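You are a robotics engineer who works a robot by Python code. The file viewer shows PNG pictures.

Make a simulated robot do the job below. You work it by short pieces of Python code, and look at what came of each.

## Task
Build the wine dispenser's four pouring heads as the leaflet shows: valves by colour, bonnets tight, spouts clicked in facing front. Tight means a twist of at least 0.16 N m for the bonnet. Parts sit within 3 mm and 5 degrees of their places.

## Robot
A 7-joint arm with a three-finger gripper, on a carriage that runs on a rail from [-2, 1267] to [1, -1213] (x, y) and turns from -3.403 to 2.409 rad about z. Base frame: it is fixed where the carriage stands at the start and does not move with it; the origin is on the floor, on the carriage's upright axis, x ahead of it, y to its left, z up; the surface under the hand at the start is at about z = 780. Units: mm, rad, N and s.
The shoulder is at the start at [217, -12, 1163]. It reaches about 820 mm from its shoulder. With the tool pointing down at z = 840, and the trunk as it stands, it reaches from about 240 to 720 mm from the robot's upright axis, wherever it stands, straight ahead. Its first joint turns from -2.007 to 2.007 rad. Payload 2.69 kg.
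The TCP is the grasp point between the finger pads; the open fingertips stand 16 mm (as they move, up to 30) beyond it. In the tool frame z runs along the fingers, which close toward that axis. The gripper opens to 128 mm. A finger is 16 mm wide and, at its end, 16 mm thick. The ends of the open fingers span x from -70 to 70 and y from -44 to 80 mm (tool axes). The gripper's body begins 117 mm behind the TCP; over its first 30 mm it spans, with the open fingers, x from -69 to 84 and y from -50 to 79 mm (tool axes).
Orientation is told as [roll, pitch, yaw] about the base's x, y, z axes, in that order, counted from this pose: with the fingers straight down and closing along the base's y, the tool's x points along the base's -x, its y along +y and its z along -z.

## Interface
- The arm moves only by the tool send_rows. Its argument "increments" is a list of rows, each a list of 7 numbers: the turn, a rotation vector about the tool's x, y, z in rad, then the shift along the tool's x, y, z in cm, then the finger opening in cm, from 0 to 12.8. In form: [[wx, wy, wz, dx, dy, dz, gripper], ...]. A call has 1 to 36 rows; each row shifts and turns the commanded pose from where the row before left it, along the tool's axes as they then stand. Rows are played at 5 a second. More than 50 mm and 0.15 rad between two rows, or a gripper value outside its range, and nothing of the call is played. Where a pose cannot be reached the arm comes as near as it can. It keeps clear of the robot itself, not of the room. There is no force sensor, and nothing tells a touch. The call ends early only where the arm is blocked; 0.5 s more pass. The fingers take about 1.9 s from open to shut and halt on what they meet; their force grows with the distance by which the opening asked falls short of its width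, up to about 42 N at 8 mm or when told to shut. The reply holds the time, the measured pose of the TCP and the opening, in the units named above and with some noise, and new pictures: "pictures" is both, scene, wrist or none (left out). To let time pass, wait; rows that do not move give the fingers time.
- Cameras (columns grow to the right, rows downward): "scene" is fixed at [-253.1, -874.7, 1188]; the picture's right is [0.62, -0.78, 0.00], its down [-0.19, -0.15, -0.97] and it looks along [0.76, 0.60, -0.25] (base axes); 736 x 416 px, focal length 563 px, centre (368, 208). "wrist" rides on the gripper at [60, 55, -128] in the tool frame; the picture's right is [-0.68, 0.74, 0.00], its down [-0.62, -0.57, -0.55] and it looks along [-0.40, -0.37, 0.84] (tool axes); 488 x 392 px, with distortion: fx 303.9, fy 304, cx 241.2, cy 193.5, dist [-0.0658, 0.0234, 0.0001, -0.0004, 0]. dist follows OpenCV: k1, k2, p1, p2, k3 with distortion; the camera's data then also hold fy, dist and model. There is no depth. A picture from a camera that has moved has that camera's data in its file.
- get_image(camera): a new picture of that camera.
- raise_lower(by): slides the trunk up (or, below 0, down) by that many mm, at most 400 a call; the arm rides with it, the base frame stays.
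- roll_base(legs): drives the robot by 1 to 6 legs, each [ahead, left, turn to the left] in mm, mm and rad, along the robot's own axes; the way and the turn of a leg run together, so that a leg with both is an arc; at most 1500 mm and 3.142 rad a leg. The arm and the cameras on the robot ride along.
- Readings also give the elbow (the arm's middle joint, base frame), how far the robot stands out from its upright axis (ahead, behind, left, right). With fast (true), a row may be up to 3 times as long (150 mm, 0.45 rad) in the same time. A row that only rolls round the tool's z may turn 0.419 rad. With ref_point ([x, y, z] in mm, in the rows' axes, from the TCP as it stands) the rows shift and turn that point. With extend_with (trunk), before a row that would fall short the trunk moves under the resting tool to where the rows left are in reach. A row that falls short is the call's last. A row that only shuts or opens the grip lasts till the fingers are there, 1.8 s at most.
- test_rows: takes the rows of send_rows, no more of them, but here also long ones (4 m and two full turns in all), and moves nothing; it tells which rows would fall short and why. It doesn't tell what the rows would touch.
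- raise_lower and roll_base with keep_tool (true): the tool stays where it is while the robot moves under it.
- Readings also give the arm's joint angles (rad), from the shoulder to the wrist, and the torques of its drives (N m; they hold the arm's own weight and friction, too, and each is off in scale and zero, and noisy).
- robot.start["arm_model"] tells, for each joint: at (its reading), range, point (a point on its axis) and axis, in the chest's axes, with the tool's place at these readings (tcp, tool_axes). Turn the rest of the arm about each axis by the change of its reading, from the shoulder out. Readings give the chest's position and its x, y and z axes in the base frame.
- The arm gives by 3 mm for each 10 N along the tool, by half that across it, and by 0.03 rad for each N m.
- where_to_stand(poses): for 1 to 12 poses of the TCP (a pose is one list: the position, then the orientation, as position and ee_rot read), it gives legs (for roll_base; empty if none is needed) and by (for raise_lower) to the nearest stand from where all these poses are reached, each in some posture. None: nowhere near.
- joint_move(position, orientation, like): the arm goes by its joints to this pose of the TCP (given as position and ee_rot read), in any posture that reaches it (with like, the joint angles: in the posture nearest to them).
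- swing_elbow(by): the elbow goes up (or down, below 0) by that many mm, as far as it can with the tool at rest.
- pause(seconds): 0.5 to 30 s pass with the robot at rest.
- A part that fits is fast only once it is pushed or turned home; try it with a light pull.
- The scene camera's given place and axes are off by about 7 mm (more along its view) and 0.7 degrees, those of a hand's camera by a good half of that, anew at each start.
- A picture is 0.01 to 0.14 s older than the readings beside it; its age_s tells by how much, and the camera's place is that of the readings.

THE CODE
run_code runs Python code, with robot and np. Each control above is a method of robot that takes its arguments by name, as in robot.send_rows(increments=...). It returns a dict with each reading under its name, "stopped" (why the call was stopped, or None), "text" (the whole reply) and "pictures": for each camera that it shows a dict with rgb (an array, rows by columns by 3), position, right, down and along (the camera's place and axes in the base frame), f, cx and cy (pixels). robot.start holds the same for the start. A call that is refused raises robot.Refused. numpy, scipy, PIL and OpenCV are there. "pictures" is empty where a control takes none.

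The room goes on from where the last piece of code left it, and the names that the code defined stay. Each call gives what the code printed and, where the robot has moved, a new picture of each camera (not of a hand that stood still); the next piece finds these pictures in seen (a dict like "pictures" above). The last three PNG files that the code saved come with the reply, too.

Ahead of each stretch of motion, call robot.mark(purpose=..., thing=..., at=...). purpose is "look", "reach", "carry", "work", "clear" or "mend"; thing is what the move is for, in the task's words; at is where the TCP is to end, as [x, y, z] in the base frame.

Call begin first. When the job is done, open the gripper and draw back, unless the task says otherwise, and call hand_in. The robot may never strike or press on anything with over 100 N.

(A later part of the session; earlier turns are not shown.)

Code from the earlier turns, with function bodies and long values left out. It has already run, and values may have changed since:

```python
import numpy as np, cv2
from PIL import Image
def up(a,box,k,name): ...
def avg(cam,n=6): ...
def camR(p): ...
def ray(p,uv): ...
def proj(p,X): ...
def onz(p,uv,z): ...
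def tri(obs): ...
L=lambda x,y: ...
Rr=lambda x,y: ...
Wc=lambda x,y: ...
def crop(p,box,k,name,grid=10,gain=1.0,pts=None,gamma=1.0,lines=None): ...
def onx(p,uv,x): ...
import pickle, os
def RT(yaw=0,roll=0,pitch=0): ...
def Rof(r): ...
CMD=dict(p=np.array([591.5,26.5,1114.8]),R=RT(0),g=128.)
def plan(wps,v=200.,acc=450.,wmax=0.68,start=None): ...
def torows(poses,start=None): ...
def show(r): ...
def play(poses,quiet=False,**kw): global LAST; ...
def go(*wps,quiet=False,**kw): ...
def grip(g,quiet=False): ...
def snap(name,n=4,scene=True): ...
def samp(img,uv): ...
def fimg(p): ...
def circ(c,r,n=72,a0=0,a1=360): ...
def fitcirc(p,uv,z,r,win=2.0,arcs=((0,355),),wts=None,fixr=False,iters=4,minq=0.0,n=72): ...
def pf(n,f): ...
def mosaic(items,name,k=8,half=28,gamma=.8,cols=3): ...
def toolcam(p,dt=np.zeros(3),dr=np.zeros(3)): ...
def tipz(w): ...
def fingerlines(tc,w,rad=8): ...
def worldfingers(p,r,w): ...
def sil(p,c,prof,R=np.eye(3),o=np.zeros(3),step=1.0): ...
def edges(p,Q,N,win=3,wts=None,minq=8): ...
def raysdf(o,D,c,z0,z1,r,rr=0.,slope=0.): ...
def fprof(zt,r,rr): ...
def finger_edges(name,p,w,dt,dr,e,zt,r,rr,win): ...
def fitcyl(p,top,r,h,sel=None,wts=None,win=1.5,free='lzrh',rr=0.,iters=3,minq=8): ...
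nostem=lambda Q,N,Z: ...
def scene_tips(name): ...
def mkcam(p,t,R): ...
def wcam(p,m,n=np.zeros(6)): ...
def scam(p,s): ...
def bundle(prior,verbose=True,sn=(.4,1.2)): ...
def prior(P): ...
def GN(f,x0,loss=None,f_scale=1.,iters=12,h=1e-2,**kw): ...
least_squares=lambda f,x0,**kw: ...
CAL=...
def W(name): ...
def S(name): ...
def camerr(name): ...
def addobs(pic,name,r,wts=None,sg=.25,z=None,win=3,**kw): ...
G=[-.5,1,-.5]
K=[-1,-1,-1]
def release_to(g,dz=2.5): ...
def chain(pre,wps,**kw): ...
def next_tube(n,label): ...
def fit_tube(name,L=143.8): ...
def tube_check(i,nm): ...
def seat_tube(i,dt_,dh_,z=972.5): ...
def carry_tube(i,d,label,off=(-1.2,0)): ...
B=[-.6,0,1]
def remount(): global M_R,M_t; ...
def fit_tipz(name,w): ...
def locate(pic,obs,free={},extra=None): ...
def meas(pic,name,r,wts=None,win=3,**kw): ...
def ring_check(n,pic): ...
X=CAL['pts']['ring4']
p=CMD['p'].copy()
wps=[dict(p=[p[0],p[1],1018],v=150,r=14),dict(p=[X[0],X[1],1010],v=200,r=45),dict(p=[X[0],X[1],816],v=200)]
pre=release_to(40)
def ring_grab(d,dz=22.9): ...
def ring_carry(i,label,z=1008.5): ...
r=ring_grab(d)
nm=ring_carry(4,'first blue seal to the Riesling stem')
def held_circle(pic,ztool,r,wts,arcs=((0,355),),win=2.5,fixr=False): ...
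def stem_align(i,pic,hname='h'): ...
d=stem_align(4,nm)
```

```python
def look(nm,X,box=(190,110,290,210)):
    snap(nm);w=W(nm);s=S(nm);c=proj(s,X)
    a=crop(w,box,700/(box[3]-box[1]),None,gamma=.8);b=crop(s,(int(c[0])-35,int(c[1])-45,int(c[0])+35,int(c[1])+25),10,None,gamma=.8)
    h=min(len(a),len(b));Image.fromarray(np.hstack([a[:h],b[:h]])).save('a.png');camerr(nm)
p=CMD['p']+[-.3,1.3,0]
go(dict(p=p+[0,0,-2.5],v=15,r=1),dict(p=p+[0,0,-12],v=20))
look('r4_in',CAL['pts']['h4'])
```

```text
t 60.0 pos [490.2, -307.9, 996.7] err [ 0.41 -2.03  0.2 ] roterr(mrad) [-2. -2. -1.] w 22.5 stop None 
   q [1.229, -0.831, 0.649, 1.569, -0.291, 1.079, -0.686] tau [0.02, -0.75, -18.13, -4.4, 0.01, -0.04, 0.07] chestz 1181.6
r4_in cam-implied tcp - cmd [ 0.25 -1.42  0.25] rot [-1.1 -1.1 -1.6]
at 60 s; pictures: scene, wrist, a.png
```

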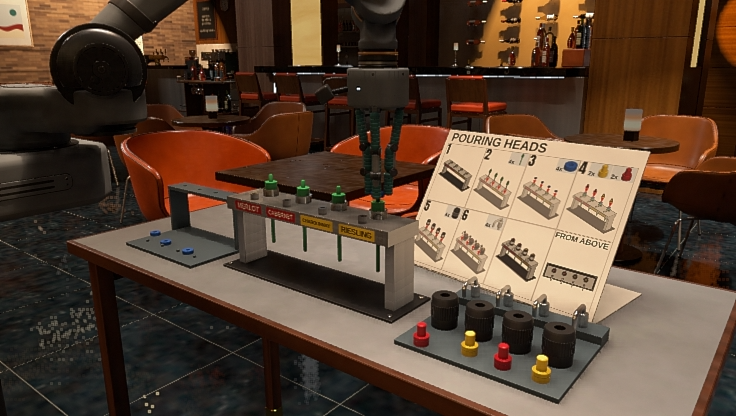

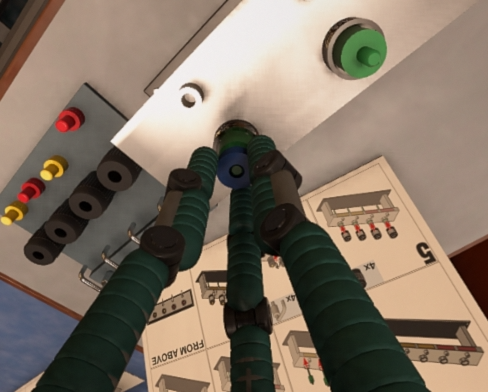

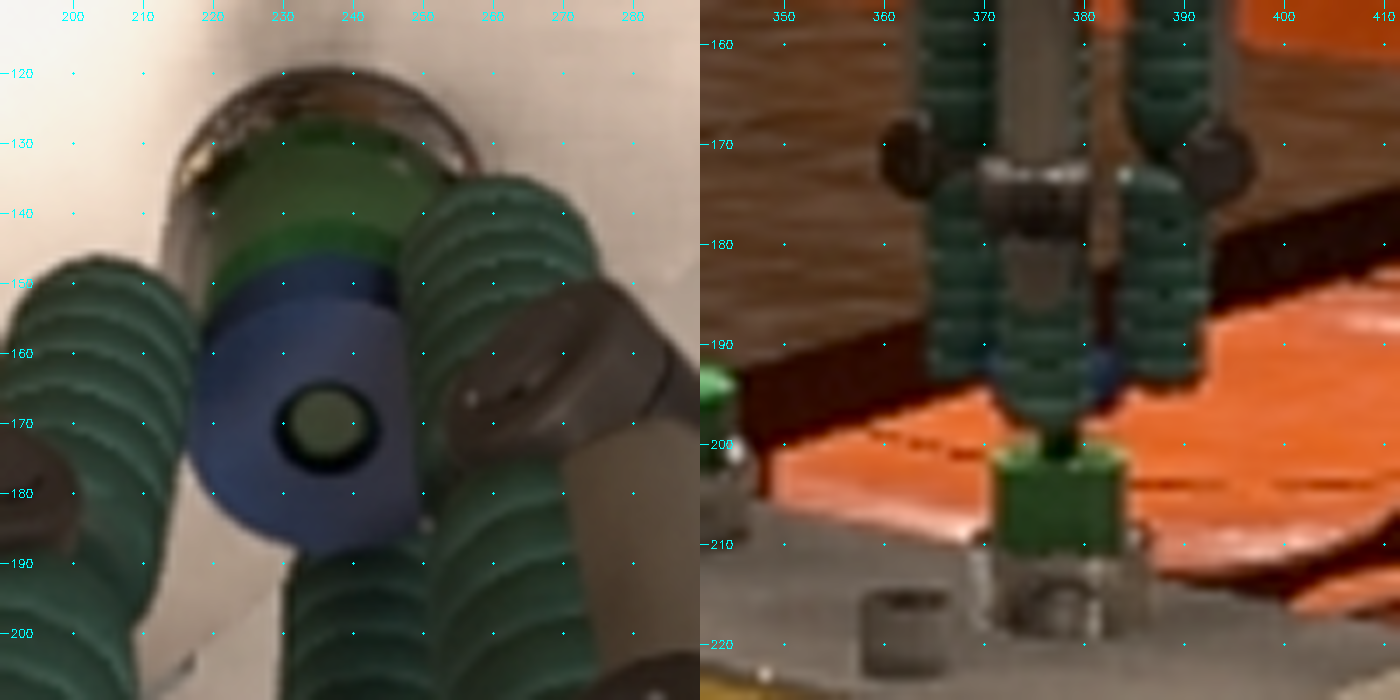

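```python
go(dict(p=CMD['p']+[0,0,-10.3],v=25))
look('r4_down',CAL['pts']['h4']);os.replace('a.png','b.png')
def next_ring(n,yaw,label):
    X=CAL['pts'][n];p=CMD['p'].copy()
    robot.mark(purpose='clear',thing='seated blue seal',at=[p[0],p[1],1015])
    play(release_to(38,2),quiet=True)
    robot.mark(purpose='reach',thing=label,at=[X[0],X[1],X[2]+23])
    go(dict(p=[p[0],p[1],1024],v=150,r=14),dict(p=[X[0],X[1],1015],R=RT(yaw),v=235,r=70),dict(p=[X[0],X[1],X[2]+29],v=200))
    return ring_check(n,n+'_at')
d=next_ring('ring3',np.radians(-25),'second blue seal')
```

```text
t 60.8 pos [489.1, -306.2, 987.5] err [-0.69 -0.33  1.3 ] roterr(mrad) [-4. -5. -1.] w 22.5 stop None 
   q [1.234, -0.838, 0.665, 1.58, -0.283, 1.044, -0.674] tau [-0.74, -0.2, -15.28, -3.98, 0.03, 0.17, 0.05] chestz 1181.7
r4_down cam-implied tcp - cmd [-0.44 -0.79  2.08] rot [-1.9 -2.6 -1.2]
t 65.5 pos [412.4, 148.7, 822.9] err [ 0.62 -1.88 -1.27] roterr(mrad) [-1. -0.  1.] w 37.5 stop None 
   q [0.731, -1.553, 0.948, 1.936, -0.082, 0.3, 1.189] tau [0.41, -0.74, -17.66, -2.27, -0.07, -0.13, 0.1] chestz 1180.8
 ring3 c [412.09 150.39 795.17] r 11.87 uv [234.46 163.03] med 0.03 71
 ring3 c [412.   150.38 795.17] r 4.30 uv [234.31 163.  ] med 0.03 71
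 locate ring3_at res [0.1 0. ] true-cmd [ 1.59 -1.87 -0.93] rot [-2.9 -0.   1.3]
ring - tcp [ -1.82   1.85 -28.11] ring [411.55 150.56 795.14]
at 65 s; pictures: scene, wrist, b.png, a.png
```

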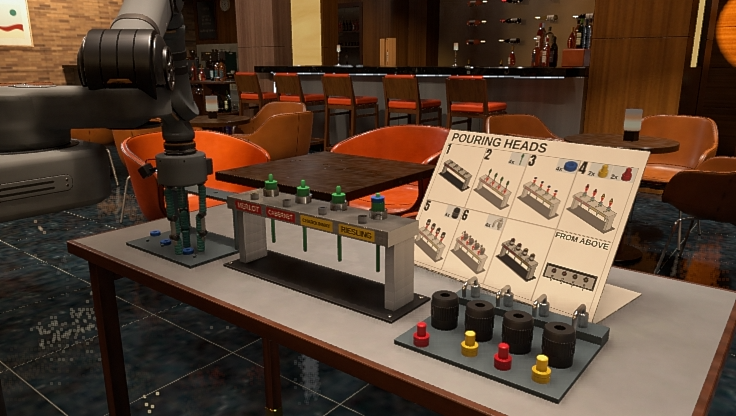

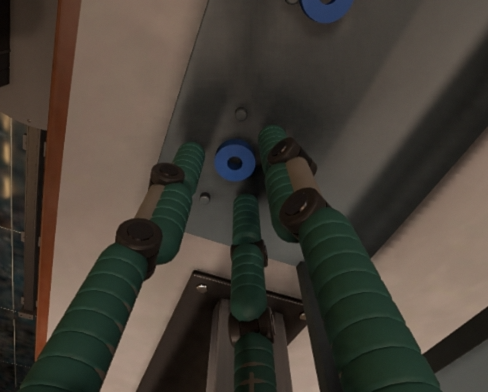

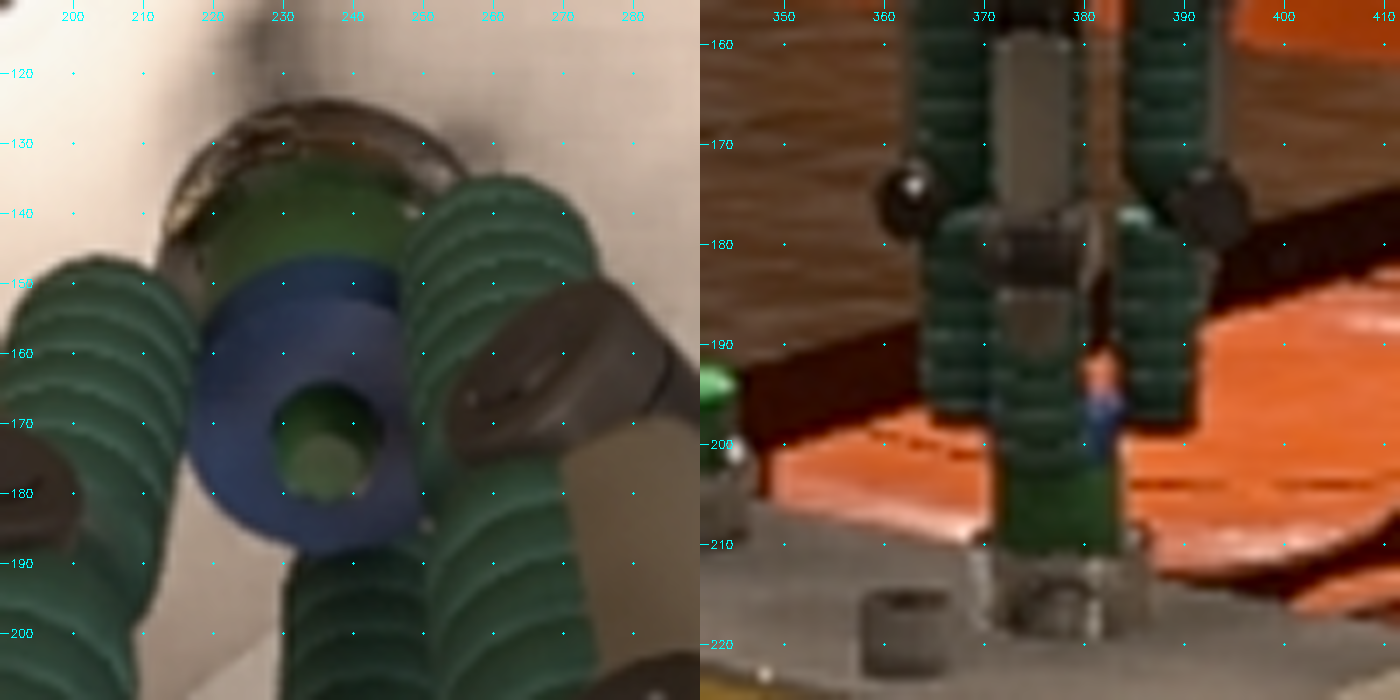

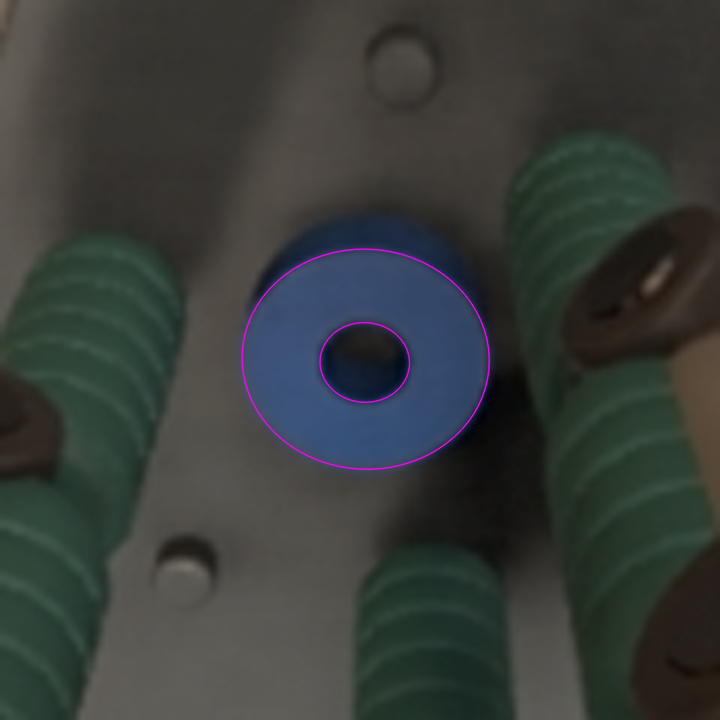

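```python
r=ring_grab(d);assert 20<r['gripper_width']<27
nm=ring_carry(3,'second blue seal to the Chardonnay stem',z=1007.5);os.replace('a.png','b.png')
d=stem_align(3,nm)
```

```text
t 67.3 pos [410.8, 152.5, 819.2] err [0.84 0.08 0.23] roterr(mrad) [-2. -1.  1.] w 22.3 stop None 
   q [0.726, -1.562, 0.962, 1.932, -0.08, 0.288, 1.206] tau [-0.07, -0.38, -17.52, -2.39, 0.02, 0.0, 0.05] chestz 1180.8
t 71.4 pos [490.8, -217.9, 1008.7] err [ 0.91 -0.23  1.2 ] roterr(mrad) [ 0. -1.  0.] w 22.3 stop None 
   q [1.185, -0.995, 0.538, 1.73, -0.272, 1.021, -0.464] tau [-0.37, 0.03, -15.91, -4.35, -0.12, 0.04, 0.11] chestz 1182.1
 h3 c [ 489.43 -217.2   957.3 ] r 11.80 uv [236.17 148.7 ] med 0.08 20
 base3 c [ 489.87 -216.86  929.55] r 15.91 uv [237.48 132.56] med 0.04 26
 h2 c [ 489.92 -127.56  957.4 ] r 11.72 uv [357.59  48.91] med 0.03 71
 sock3 c [ 446.89 -216.96  941.33] r 4.16 uv [191.24  92.46] med 0.06 71
 locate r3_hover res [-0.1  0.   0.1 -0.1 -0.1  0.8] true-cmd [ 0.75 -0.21  1.15] rot [-1.1 -0.4 -0.8]
 held circle r 4.26 in tool at nominal z [ 0.42  0.36 22.9 ] closest to axis [ 0.02 -0.02 23.9 ]
 scene: head shift [ 0.11 -0.13  0.  ]
head [ 489.94 -217.58  957.3 ] ring bottom [ 490.65 -217.92  977.75] head - ring [ -0.72   0.34 -20.45]
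at 71 s; pictures: scene, wrist, b.png, a.png
```

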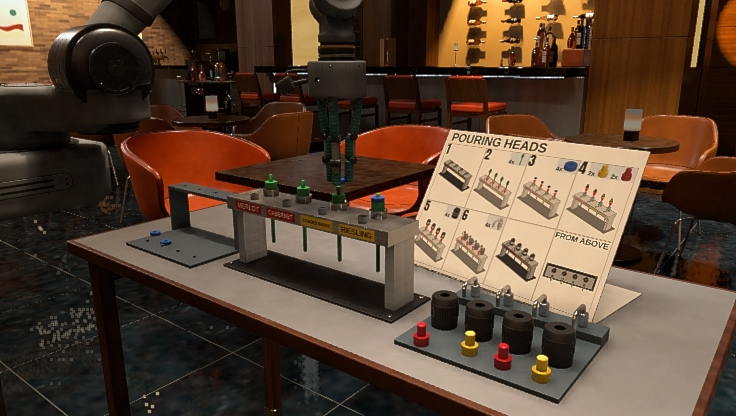

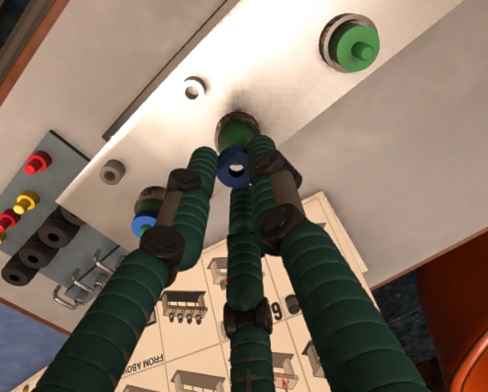

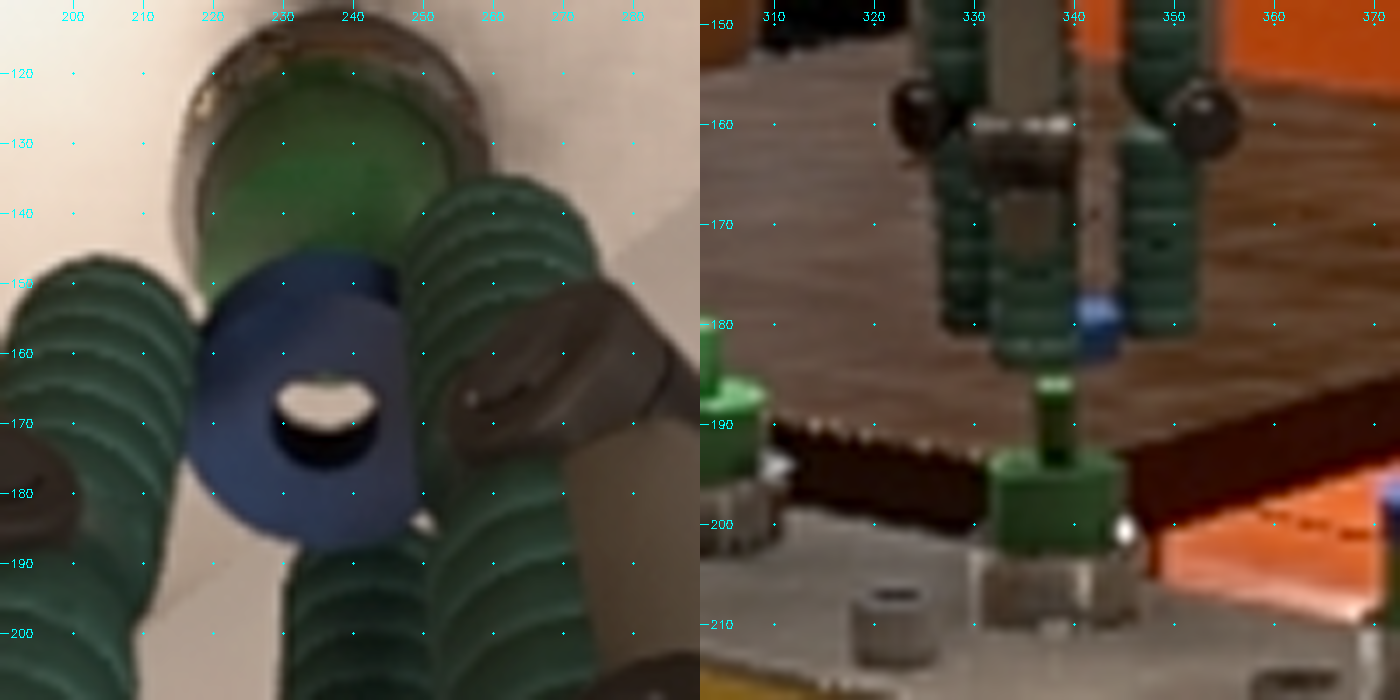

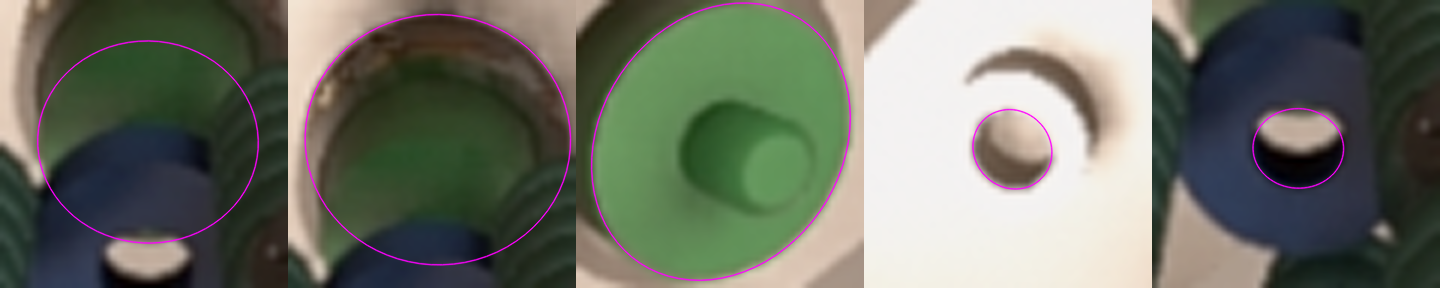

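```python
def ring_push(i,d,extra=0.8):
    p=CMD['p']+[d[0],d[1],0]
    go(dict(p=p+[0,0,-2],v=14,r=1),dict(p=p+[0,0,-8],v=18,r=1),dict(p=p+[0,0,d[2]-extra],v=28))
    look('r%d_down'%i,CAL['pts']['h%d'%i])
ring_push(3,d)
```

```text
t 72.7 pos [489.4, -217.4, 988.1] err [ 0.23 -0.07  1.85] roterr(mrad) [-2. -3. -0.] w 22.3 stop None 
   q [1.196, -1.007, 0.578, 1.758, -0.25, 0.939, -0.436] tau [0.03, -0.69, -14.86, -3.47, 0.15, -0.09, 0.1] chestz 1182.2
r3_down cam-implied tcp - cmd [ 0.12 -0.8   1.96] rot [-0.9 -0.6 -1.1]
at 73 s; pictures: scene, wrist, a.png
```

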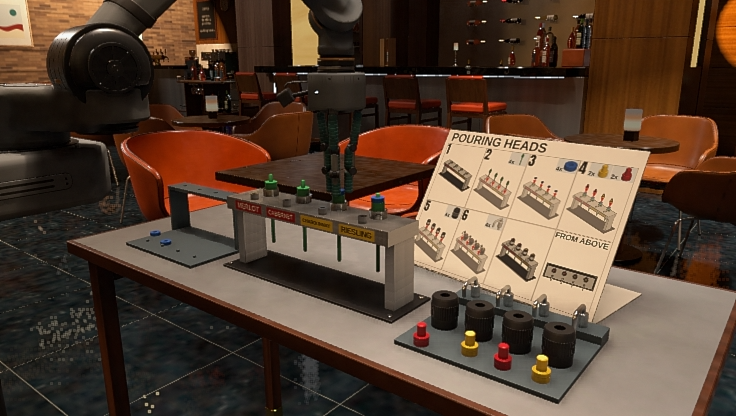

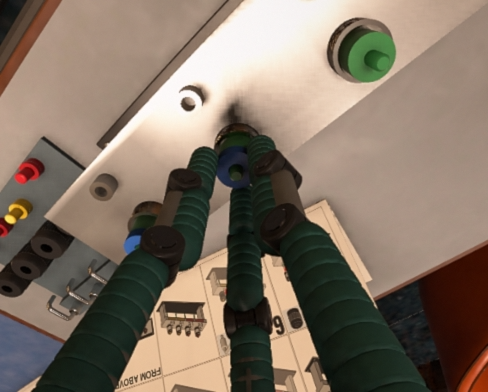

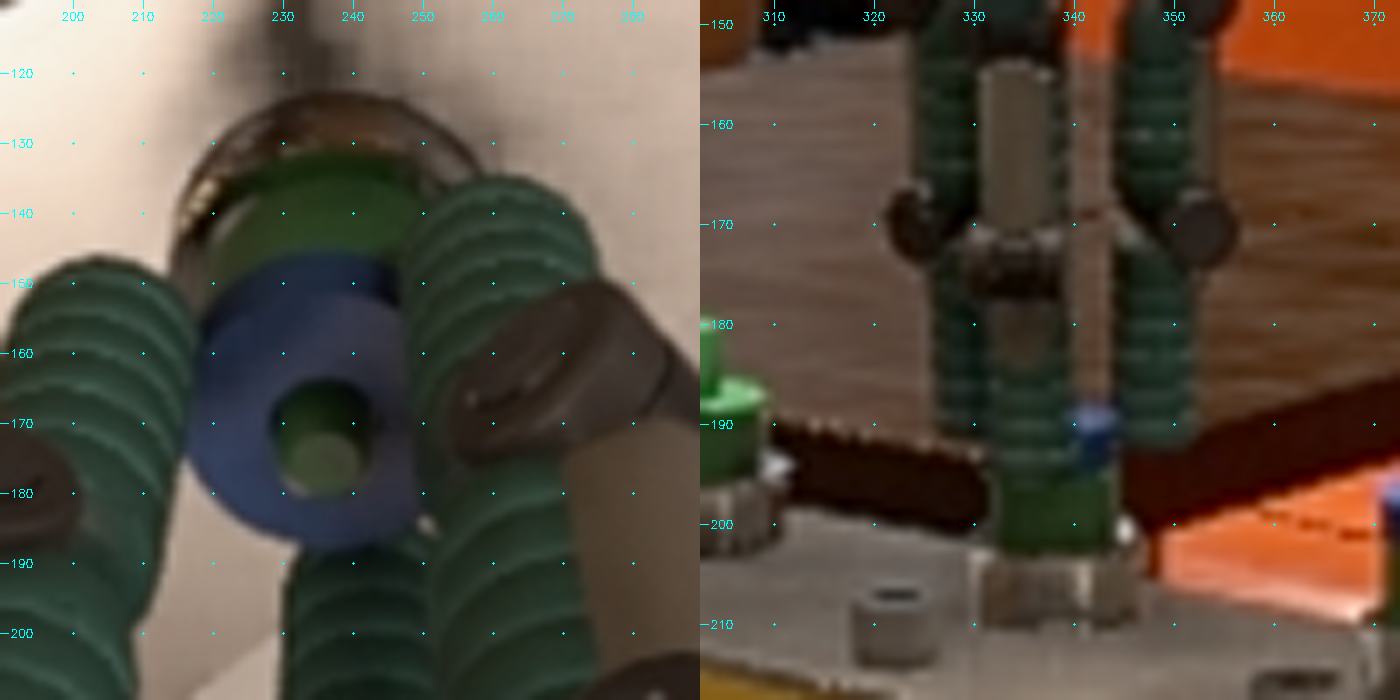

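```python
d=next_ring('ring2',np.radians(-52),'third blue seal')
```

```text
t 77.3 pos [415.4, 243.9, 823.7] err [-2.07 -0.27 -0.22] roterr(mrad) [-4.  1.  3.] w 37.6 stop None 
   q [0.543, -1.518, 1.025, 1.679, -0.134, 0.513, 1.756] tau [0.19, -0.9, -19.8, -3.04, 0.11, -0.13, 0.09] chestz 1180.9
 ring2 c [416.96 242.2  794.92] r 12.02 uv [239.48 166.51] med 0.04 71
 ring2 c [416.93 242.1  794.92] r 4.39 uv [239.44 166.67] med 0.03 71
 locate ring2_at res [ 0.  -0.2] true-cmd [-2.1  -0.02  0.23] rot [-5.1  1.   2.1]
ring - tcp [  1.94  -0.51 -28.86] ring [417.31 243.64 795.3 ]
at 77 s; pictures: scene, wrist, a.png
```

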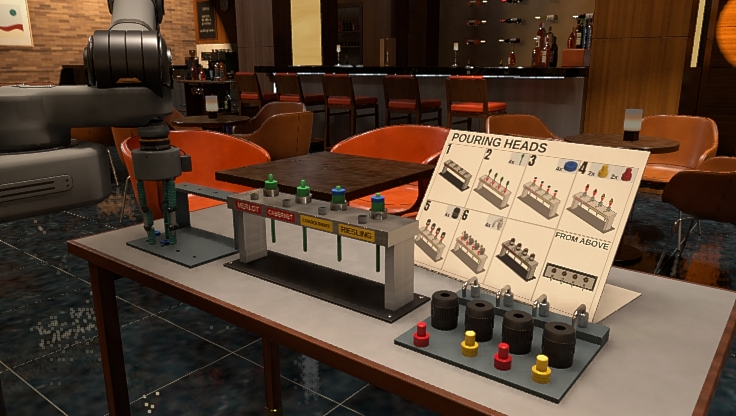

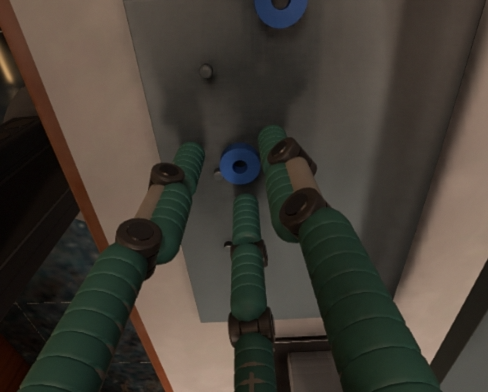

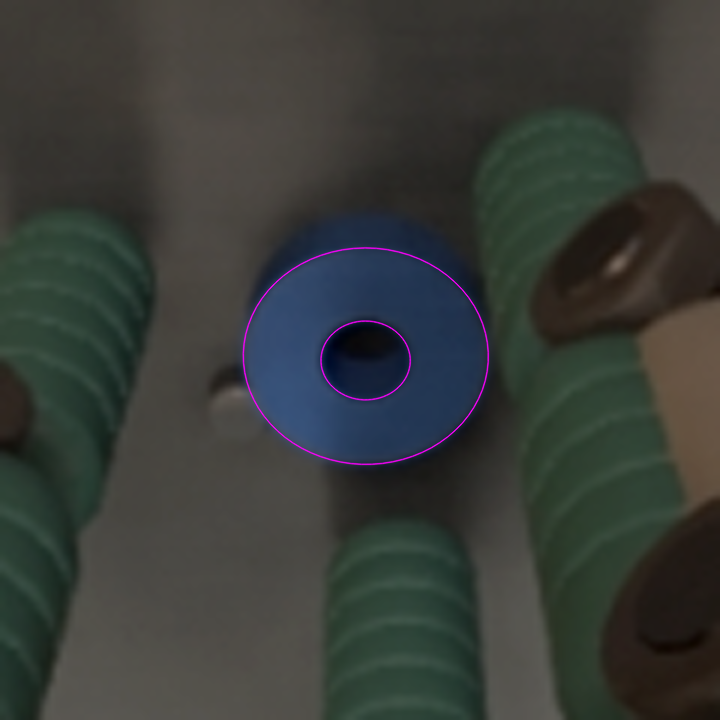

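```python
r=ring_grab(d);assert 20<r['gripper_width']<27
nm=ring_carry(2,'third blue seal to the Cabernet stem',z=1007.5);os.replace('a.png','b.png')
d=stem_align(2,nm)
```

```text
t 78.9 pos [419.1, 243.8, 819.1] err [-0.31  0.14  1.14] roterr(mrad) [-1.  0.  3.] w 22.7 stop None 
   q [0.543, -1.51, 1.038, 1.669, -0.131, 0.504, 1.747] tau [-0.19, -0.45, -19.61, -3.14, -0.02, -0.04, 0.08] chestz 1180.9
t 82.9 pos [489.5, -127.2, 1007.9] err [-0.77  0.3   0.4 ] roterr(mrad) [-5.  0. -1.] w 22.7 stop None 
   q [1.045, -1.073, 0.457, 1.873, -0.258, 0.948, -0.216] tau [0.32, -0.88, -15.25, -4.07, 0.09, -0.11, 0.06] chestz 1181.0
 h2 c [ 490.04 -126.04  957.4 ] r 11.80 uv [236.67 149.9 ] med 0.16 16
 base2 c [ 489.93 -125.4   929.56] r 15.92 uv [237.79 132.72] med 0.05 26
 h1 c [489.77 -36.01 957.4 ] r 11.76 uv [358.23  48.93] med 0.03 71
 sock2 c [ 446.99 -125.55  941.36] r 4.19 uv [191.56  92.68] med 0.05 64
 locate r2_hover res [ 0.1 -0.   0.   0.1 -0.6  1.4] true-cmd [ 0.03 -0.07  0.74] rot [-5.  -0.  -0.6]
 held circle r 4.37 in tool at nominal z [-0.15  0.45 22.9 ] closest to axis [-0.3   0.31 23.26]
 scene: head shift [ 0.07 -0.07  0.  ]
head [ 490.25 -127.61  957.4 ] ring bottom [ 490.3  -127.73  977.34] head - ring [ -0.05   0.12 -19.94]
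at 83 s; pictures: scene, wrist, b.png, a.png
```

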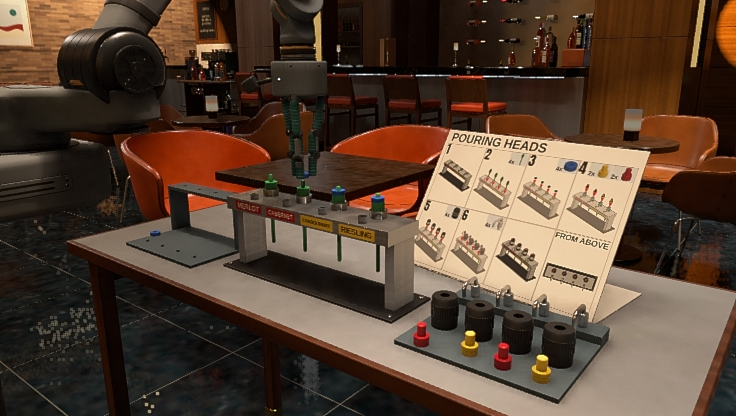

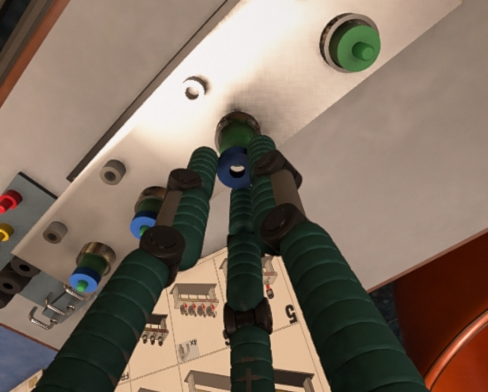

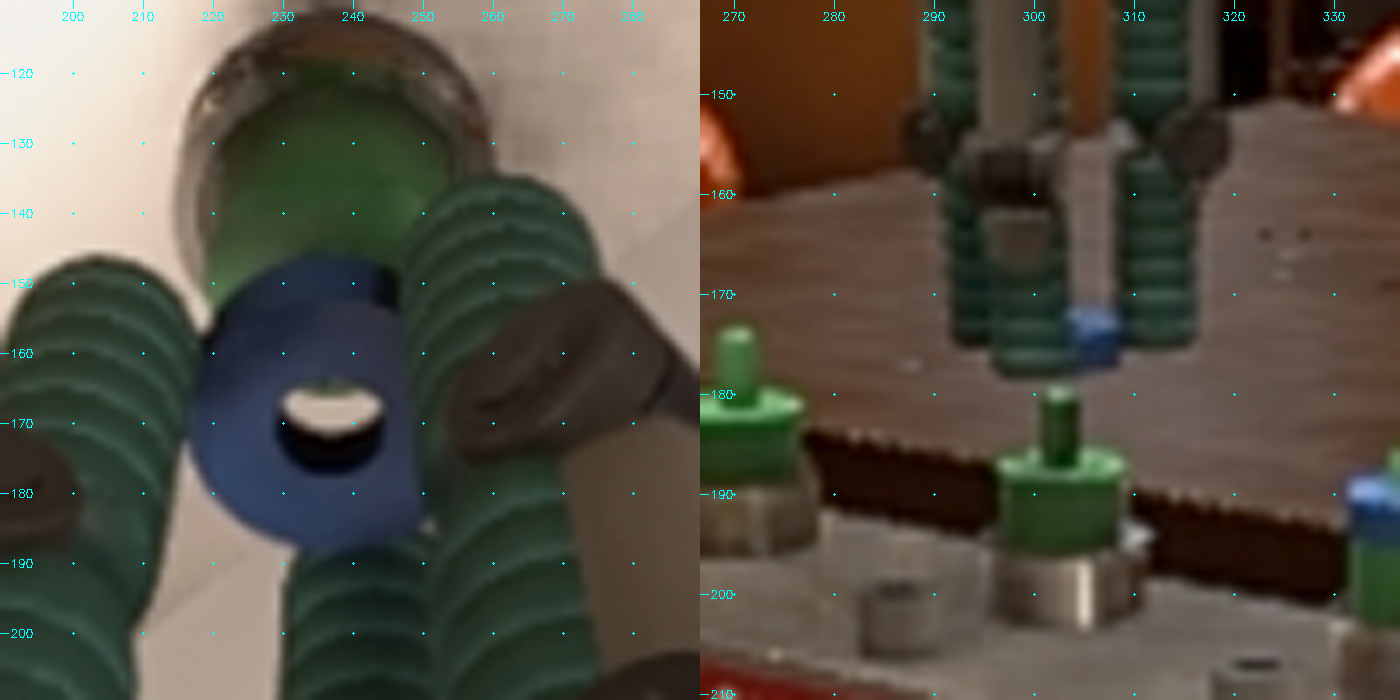

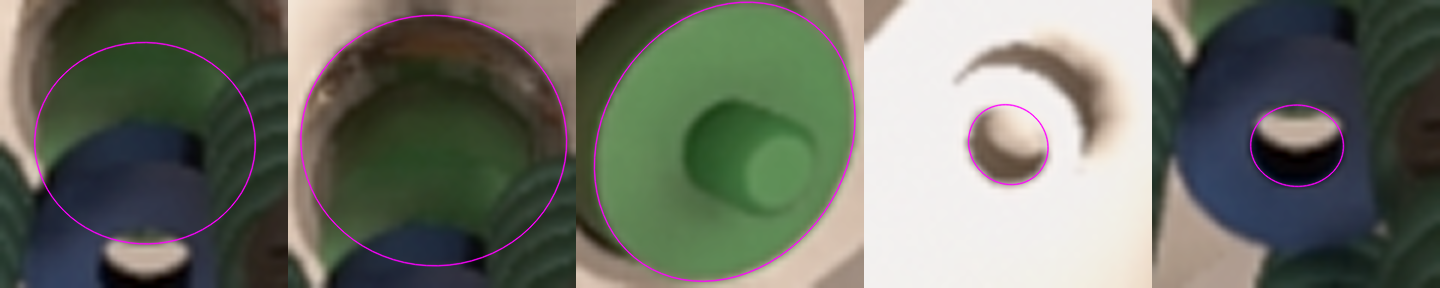

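```python
ring_push(2,d+[-.3,-.2,0],1.0)
```

```text
t 84.2 pos [489.1, -128.4, 987.8] err [-0.82 -0.81  1.24] roterr(mrad) [-5. -2. -1.] w 22.7 stop None 
   q [1.054, -1.084, 0.499, 1.895, -0.236, 0.866, -0.19] tau [-0.78, -0.82, -12.83, -3.62, 0.13, -0.03, 0.1] chestz 1181.1
r2_down cam-implied tcp - cmd [ 0.18 -2.4   1.17] rot [-7.1 -1.9 -2.3]
at 84 s; pictures: scene, wrist, a.png
```

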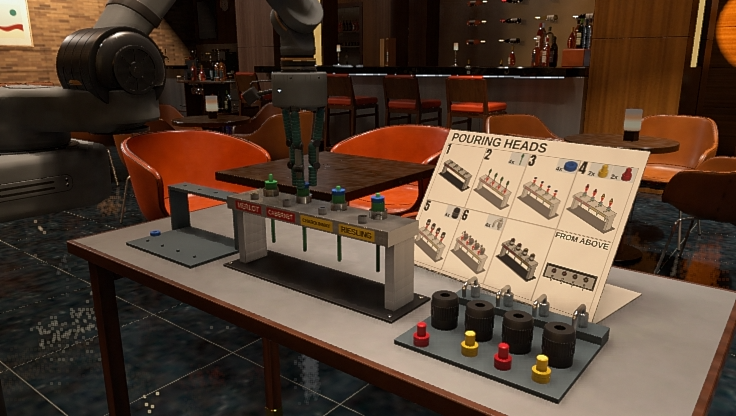

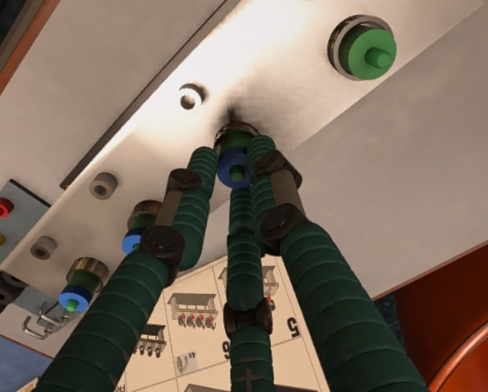

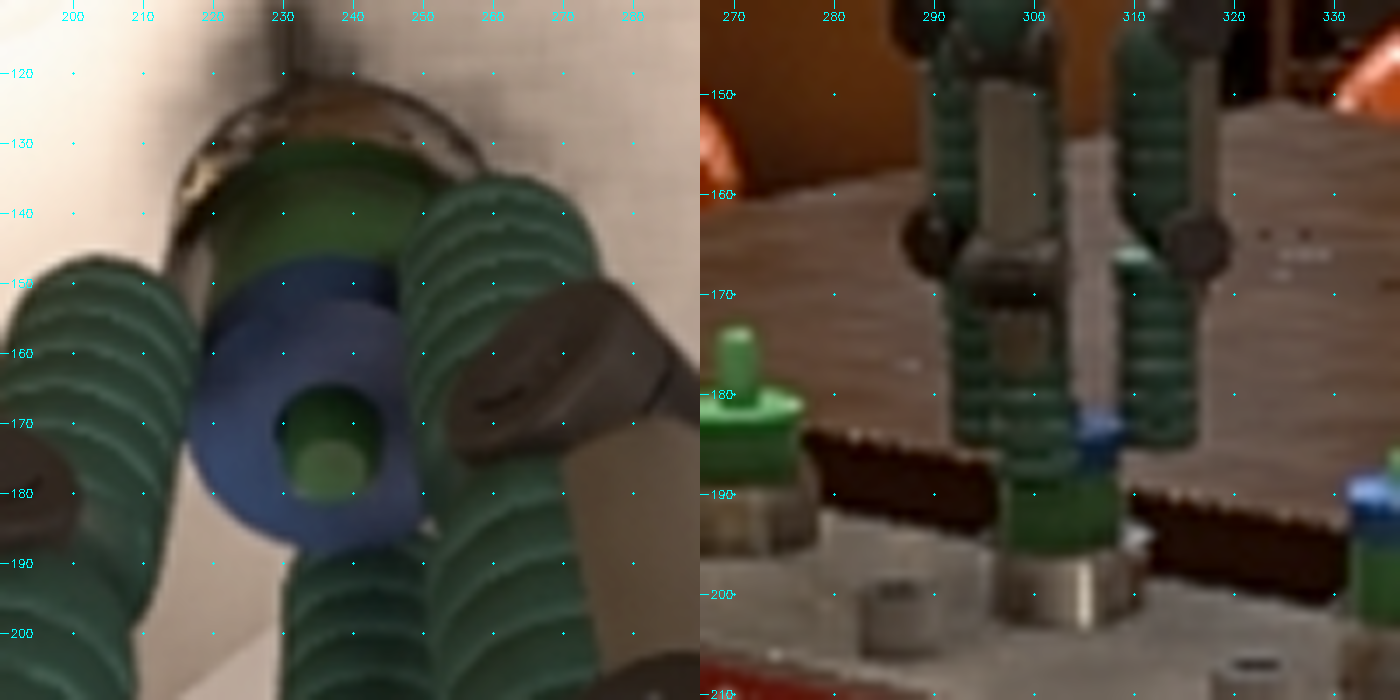

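```python
d=next_ring('ring1',np.radians(-25),'fourth blue seal')
```

```text
t 88.8 pos [441.0, 325.7, 822.7] err [-0.7  -1.01 -1.09] roterr(mrad) [-1. -0.  2.] w 37.7 stop None 
   q [0.319, -1.337, 1.131, 1.374, -0.194, 0.74, 1.26] tau [-0.22, -0.09, -20.75, -4.08, 0.1, -0.09, 0.04] chestz 1180.6
 ring1 c [443.66 326.04 794.79] r 11.95 uv [237.43 166.73] med 0.03 71
 ring1 c [443.66 325.97 794.79] r 4.36 uv [237.38 166.84] med 0.03 71
 locate ring1_at res [-0.1 -0.1] true-cmd [-0.33 -0.48 -0.57] rot [-2.  -0.4  3.4]
ring - tcp [  0.74   0.24 -28.21] ring [442.1  326.48 795.  ]
at 89 s; pictures: scene, wrist, a.png
```

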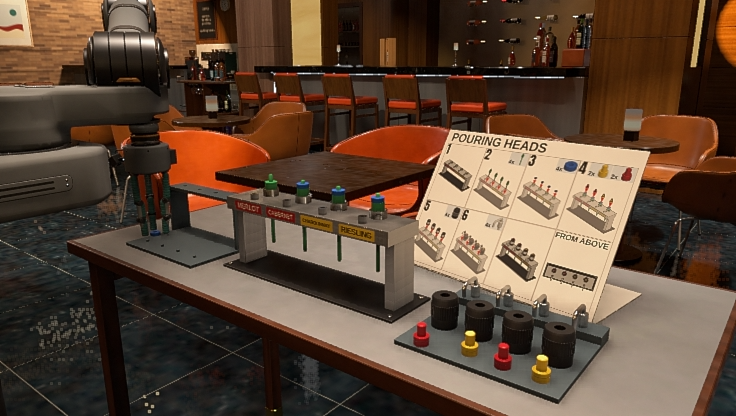

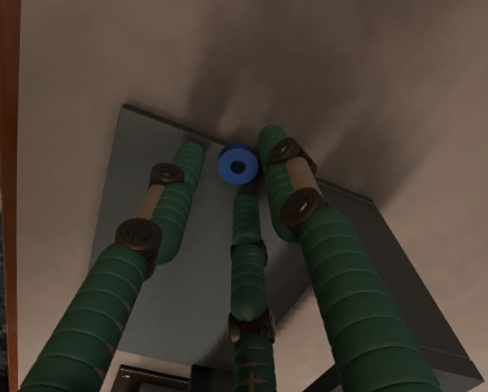

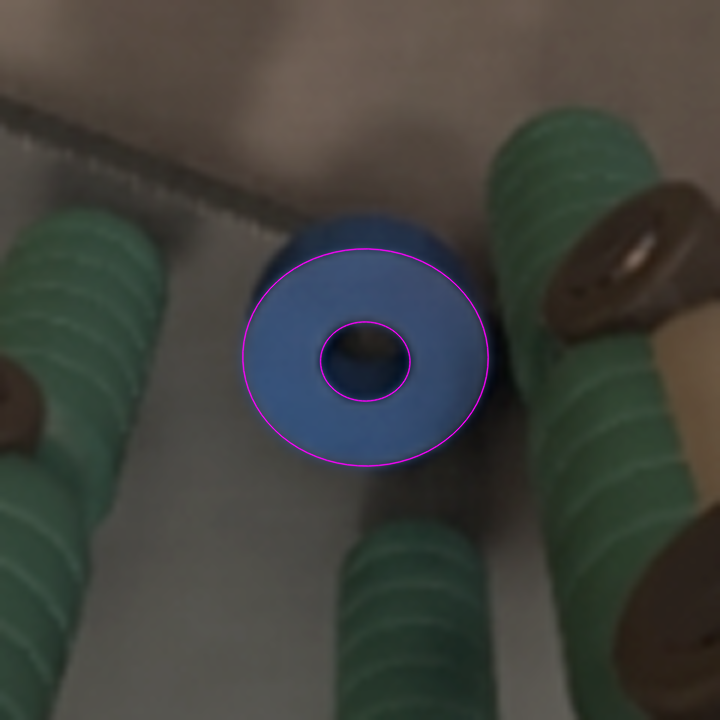

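```python
r=ring_grab(d);assert 20<r['gripper_width']<27
nm=ring_carry(1,'fourth blue seal to the Merlot stem',z=1007.5);os.replace('a.png','b.png')
d=stem_align(1,nm)
```

```text
t 90.7 pos [442.8, 326.5, 817.3] err [ 0.36 -0.46 -1.17] roterr(mrad) [-1.  0.  2.] w 22.5 stop None 
   q [0.316, -1.333, 1.147, 1.367, -0.19, 0.73, 1.262] tau [-0.23, -0.23, -21.04, -3.77, 0.02, -0.03, 0.05] chestz 1180.6
t 94.7 pos [489.9, -38.3, 1006.8] err [-0.23 -0.73 -0.7 ] roterr(mrad) [-3. -2.  1.] w 22.5 stop None 
   q [0.941, -1.199, 0.447, 1.892, -0.251, 0.934, 0.016] tau [0.26, -0.7, -15.03, -4.3, 0.15, -0.11, 0.04] chestz 1180.8
 h1 c [490.87 -36.31 957.4 ] r 11.80 uv [240.31 147.87] med 0.30 14
 base1 c [490.46 -38.42 929.56] r 15.75 uv [237.81 132.82] med 0.05 26
 sock1 c [447.7  -38.68 941.35] r 4.12 uv [191.55  92.94] med 0.06 71
 locate r1_hover res [-0.5  0.3  0.9 -0.8] true-cmd [ 0.04 -1.27 -0.57] rot [-3.4 -2.6  1.1]
 held circle r 3.94 in tool at nominal z [ 0.97  0.55 22.9 ] closest to axis [ 0.2  -0.2  24.88]
 scene: head shift [ 1.23 -1.09  0.  ]
head [490.29 -35.8  957.4 ] ring bottom [490.25 -38.94 976.03] head - ring [  0.05   3.14 -18.63]
at 95 s; pictures: scene, wrist, b.png, a.png
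```

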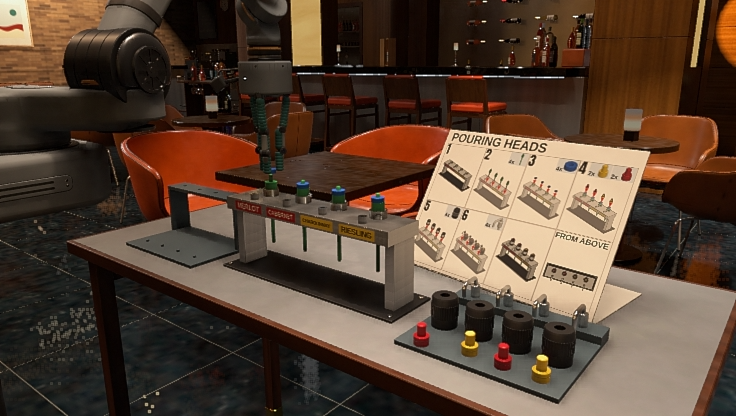

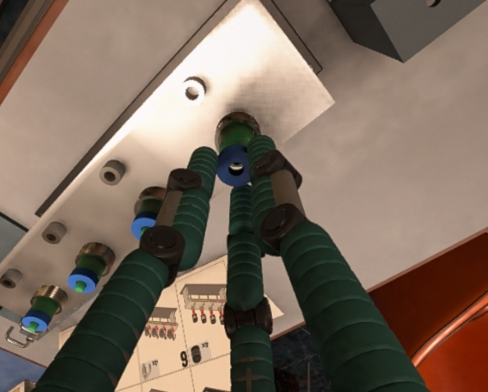

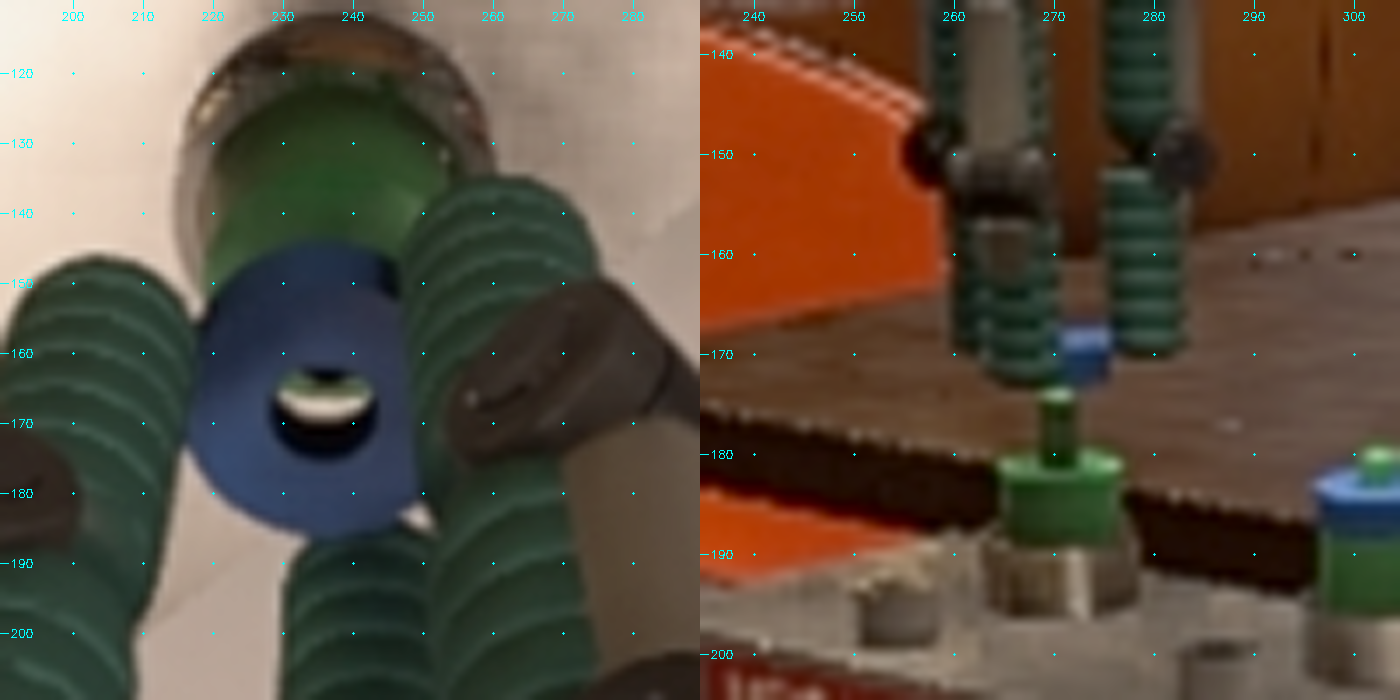

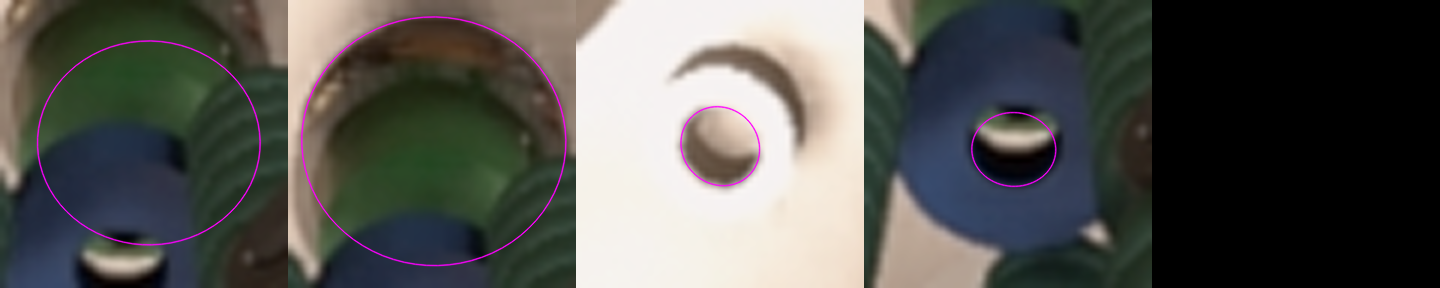

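```python
def locate_disp(pic,i,socks=None,extra_obs=[]):
    obs=list(extra_obs);it=[]
    CAL['pts']['base%d'%i]=CAL['pts']['hole%d'%i].copy()
    f=meas(pic,'base%d'%i,15.9,[-1,-1,-1],win=2.5,arcs=((70,200),),fixr=True);it.append(f['item']);obs.append(('base%d'%i,f['uv'],.2))
    for j in socks or range(i,5):
        f=meas(pic,'sock%d'%j,4.15,K,win=2.5);it.append(f['item'])
        if f['rms']<.12 and abs(f['r']-4.15)<.3: obs.append(('sock%d'%j,f['uv'],.3 if j>i else .45))
    locate(pic,obs);return it
it=locate_disp('r1_hover',1,socks=(1,2,3))
w=W('r2_hover');h1=fitcirc(w,proj(w,CAL['pts']['h1']),957.4,11.8,wts=G)['c'];print('h1',h1)
w=W('r1_hover');g=held_circle('r1_hover',25,11.85,B,arcs=((-100,20),(100,230)));it.append(g['item'])
rb=w['tcp']+w['Rt']@[0,0,33];print(rb,h1-rb);d=h1-rb
mosaic(it,'a.png',k=6,half=24,cols=5)
```

```text
base1 c [490.03 -37.96 929.56] r 15.90 uv [237.78 133.09] med 0.06 26
 sock1 c [447.18 -38.06 941.35] r 4.12 uv [191.56  92.94] med 0.06 71
 sock2 c [ 447.31 -127.77  941.36] r 4.20 uv [109.28 176.08] med 0.04 71
 sock3 c [ 447.49 -217.37  941.33] r 4.07 uv [ 50.61 236.91] med 0.05 71
 locate r1_hover res [ 0.4 -0.2  0.1 -0.2 -0.1  0.  -0.6  0.3] true-cmd [ 0.05 -0.84 -0.3 ] rot [-3.6 -2.5  1. ]
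h1 [489.99 -37.52 957.4 ]
 held circle r 11.51 in tool at nominal z [-0.19  0.95 25.  ] closest to axis [-0.56  0.6  25.94]
[490.26 -38.53 974.2 ] [ -0.27   1.01 -16.8 ]
at 95 s; pictures: a.png
```

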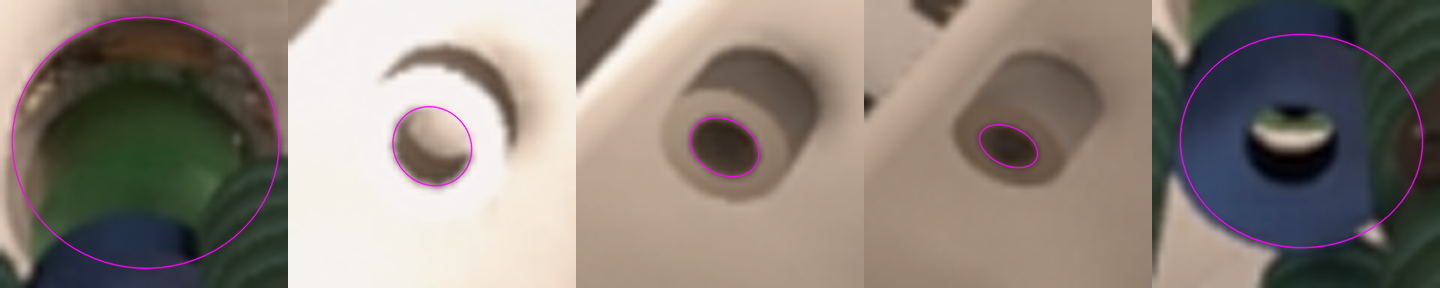

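```python
p=CMD['p']+[-.25,1.0,0]
go(dict(p=p+[0,0,-.3],v=8,r=.3),dict(p=p+[0,0,-7],v=18,r=1),dict(p=p+[0,0,-19],v=28))
look('r1_down',CAL['pts']['h1'])
ims=[crop(W(n),(0,50,200,290),3.7,None,grid=20,gamma=.7) for n in('s4_hover','r4_down')]
Image.fromarray(np.hstack(ims)).save('b.png')
```

```text
t 96.0 pos [488.8, -36.8, 996.7] err [-1.08 -0.23  8.2 ] roterr(mrad) [-2. -9. -2.] w 22.6 stop None 
   q [0.946, -1.213, 0.471, 1.911, -0.236, 0.874, 0.044] tau [-0.24, -0.8, -7.81, -2.16, 0.39, -0.33, 0.01] chestz 1180.8
r1_down cam-implied tcp - cmd [-1.3  -1.24  8.39] rot [-2.9 -8.4 -1.4]
at 96 s; pictures: scene, wrist, a.png, b.png
```

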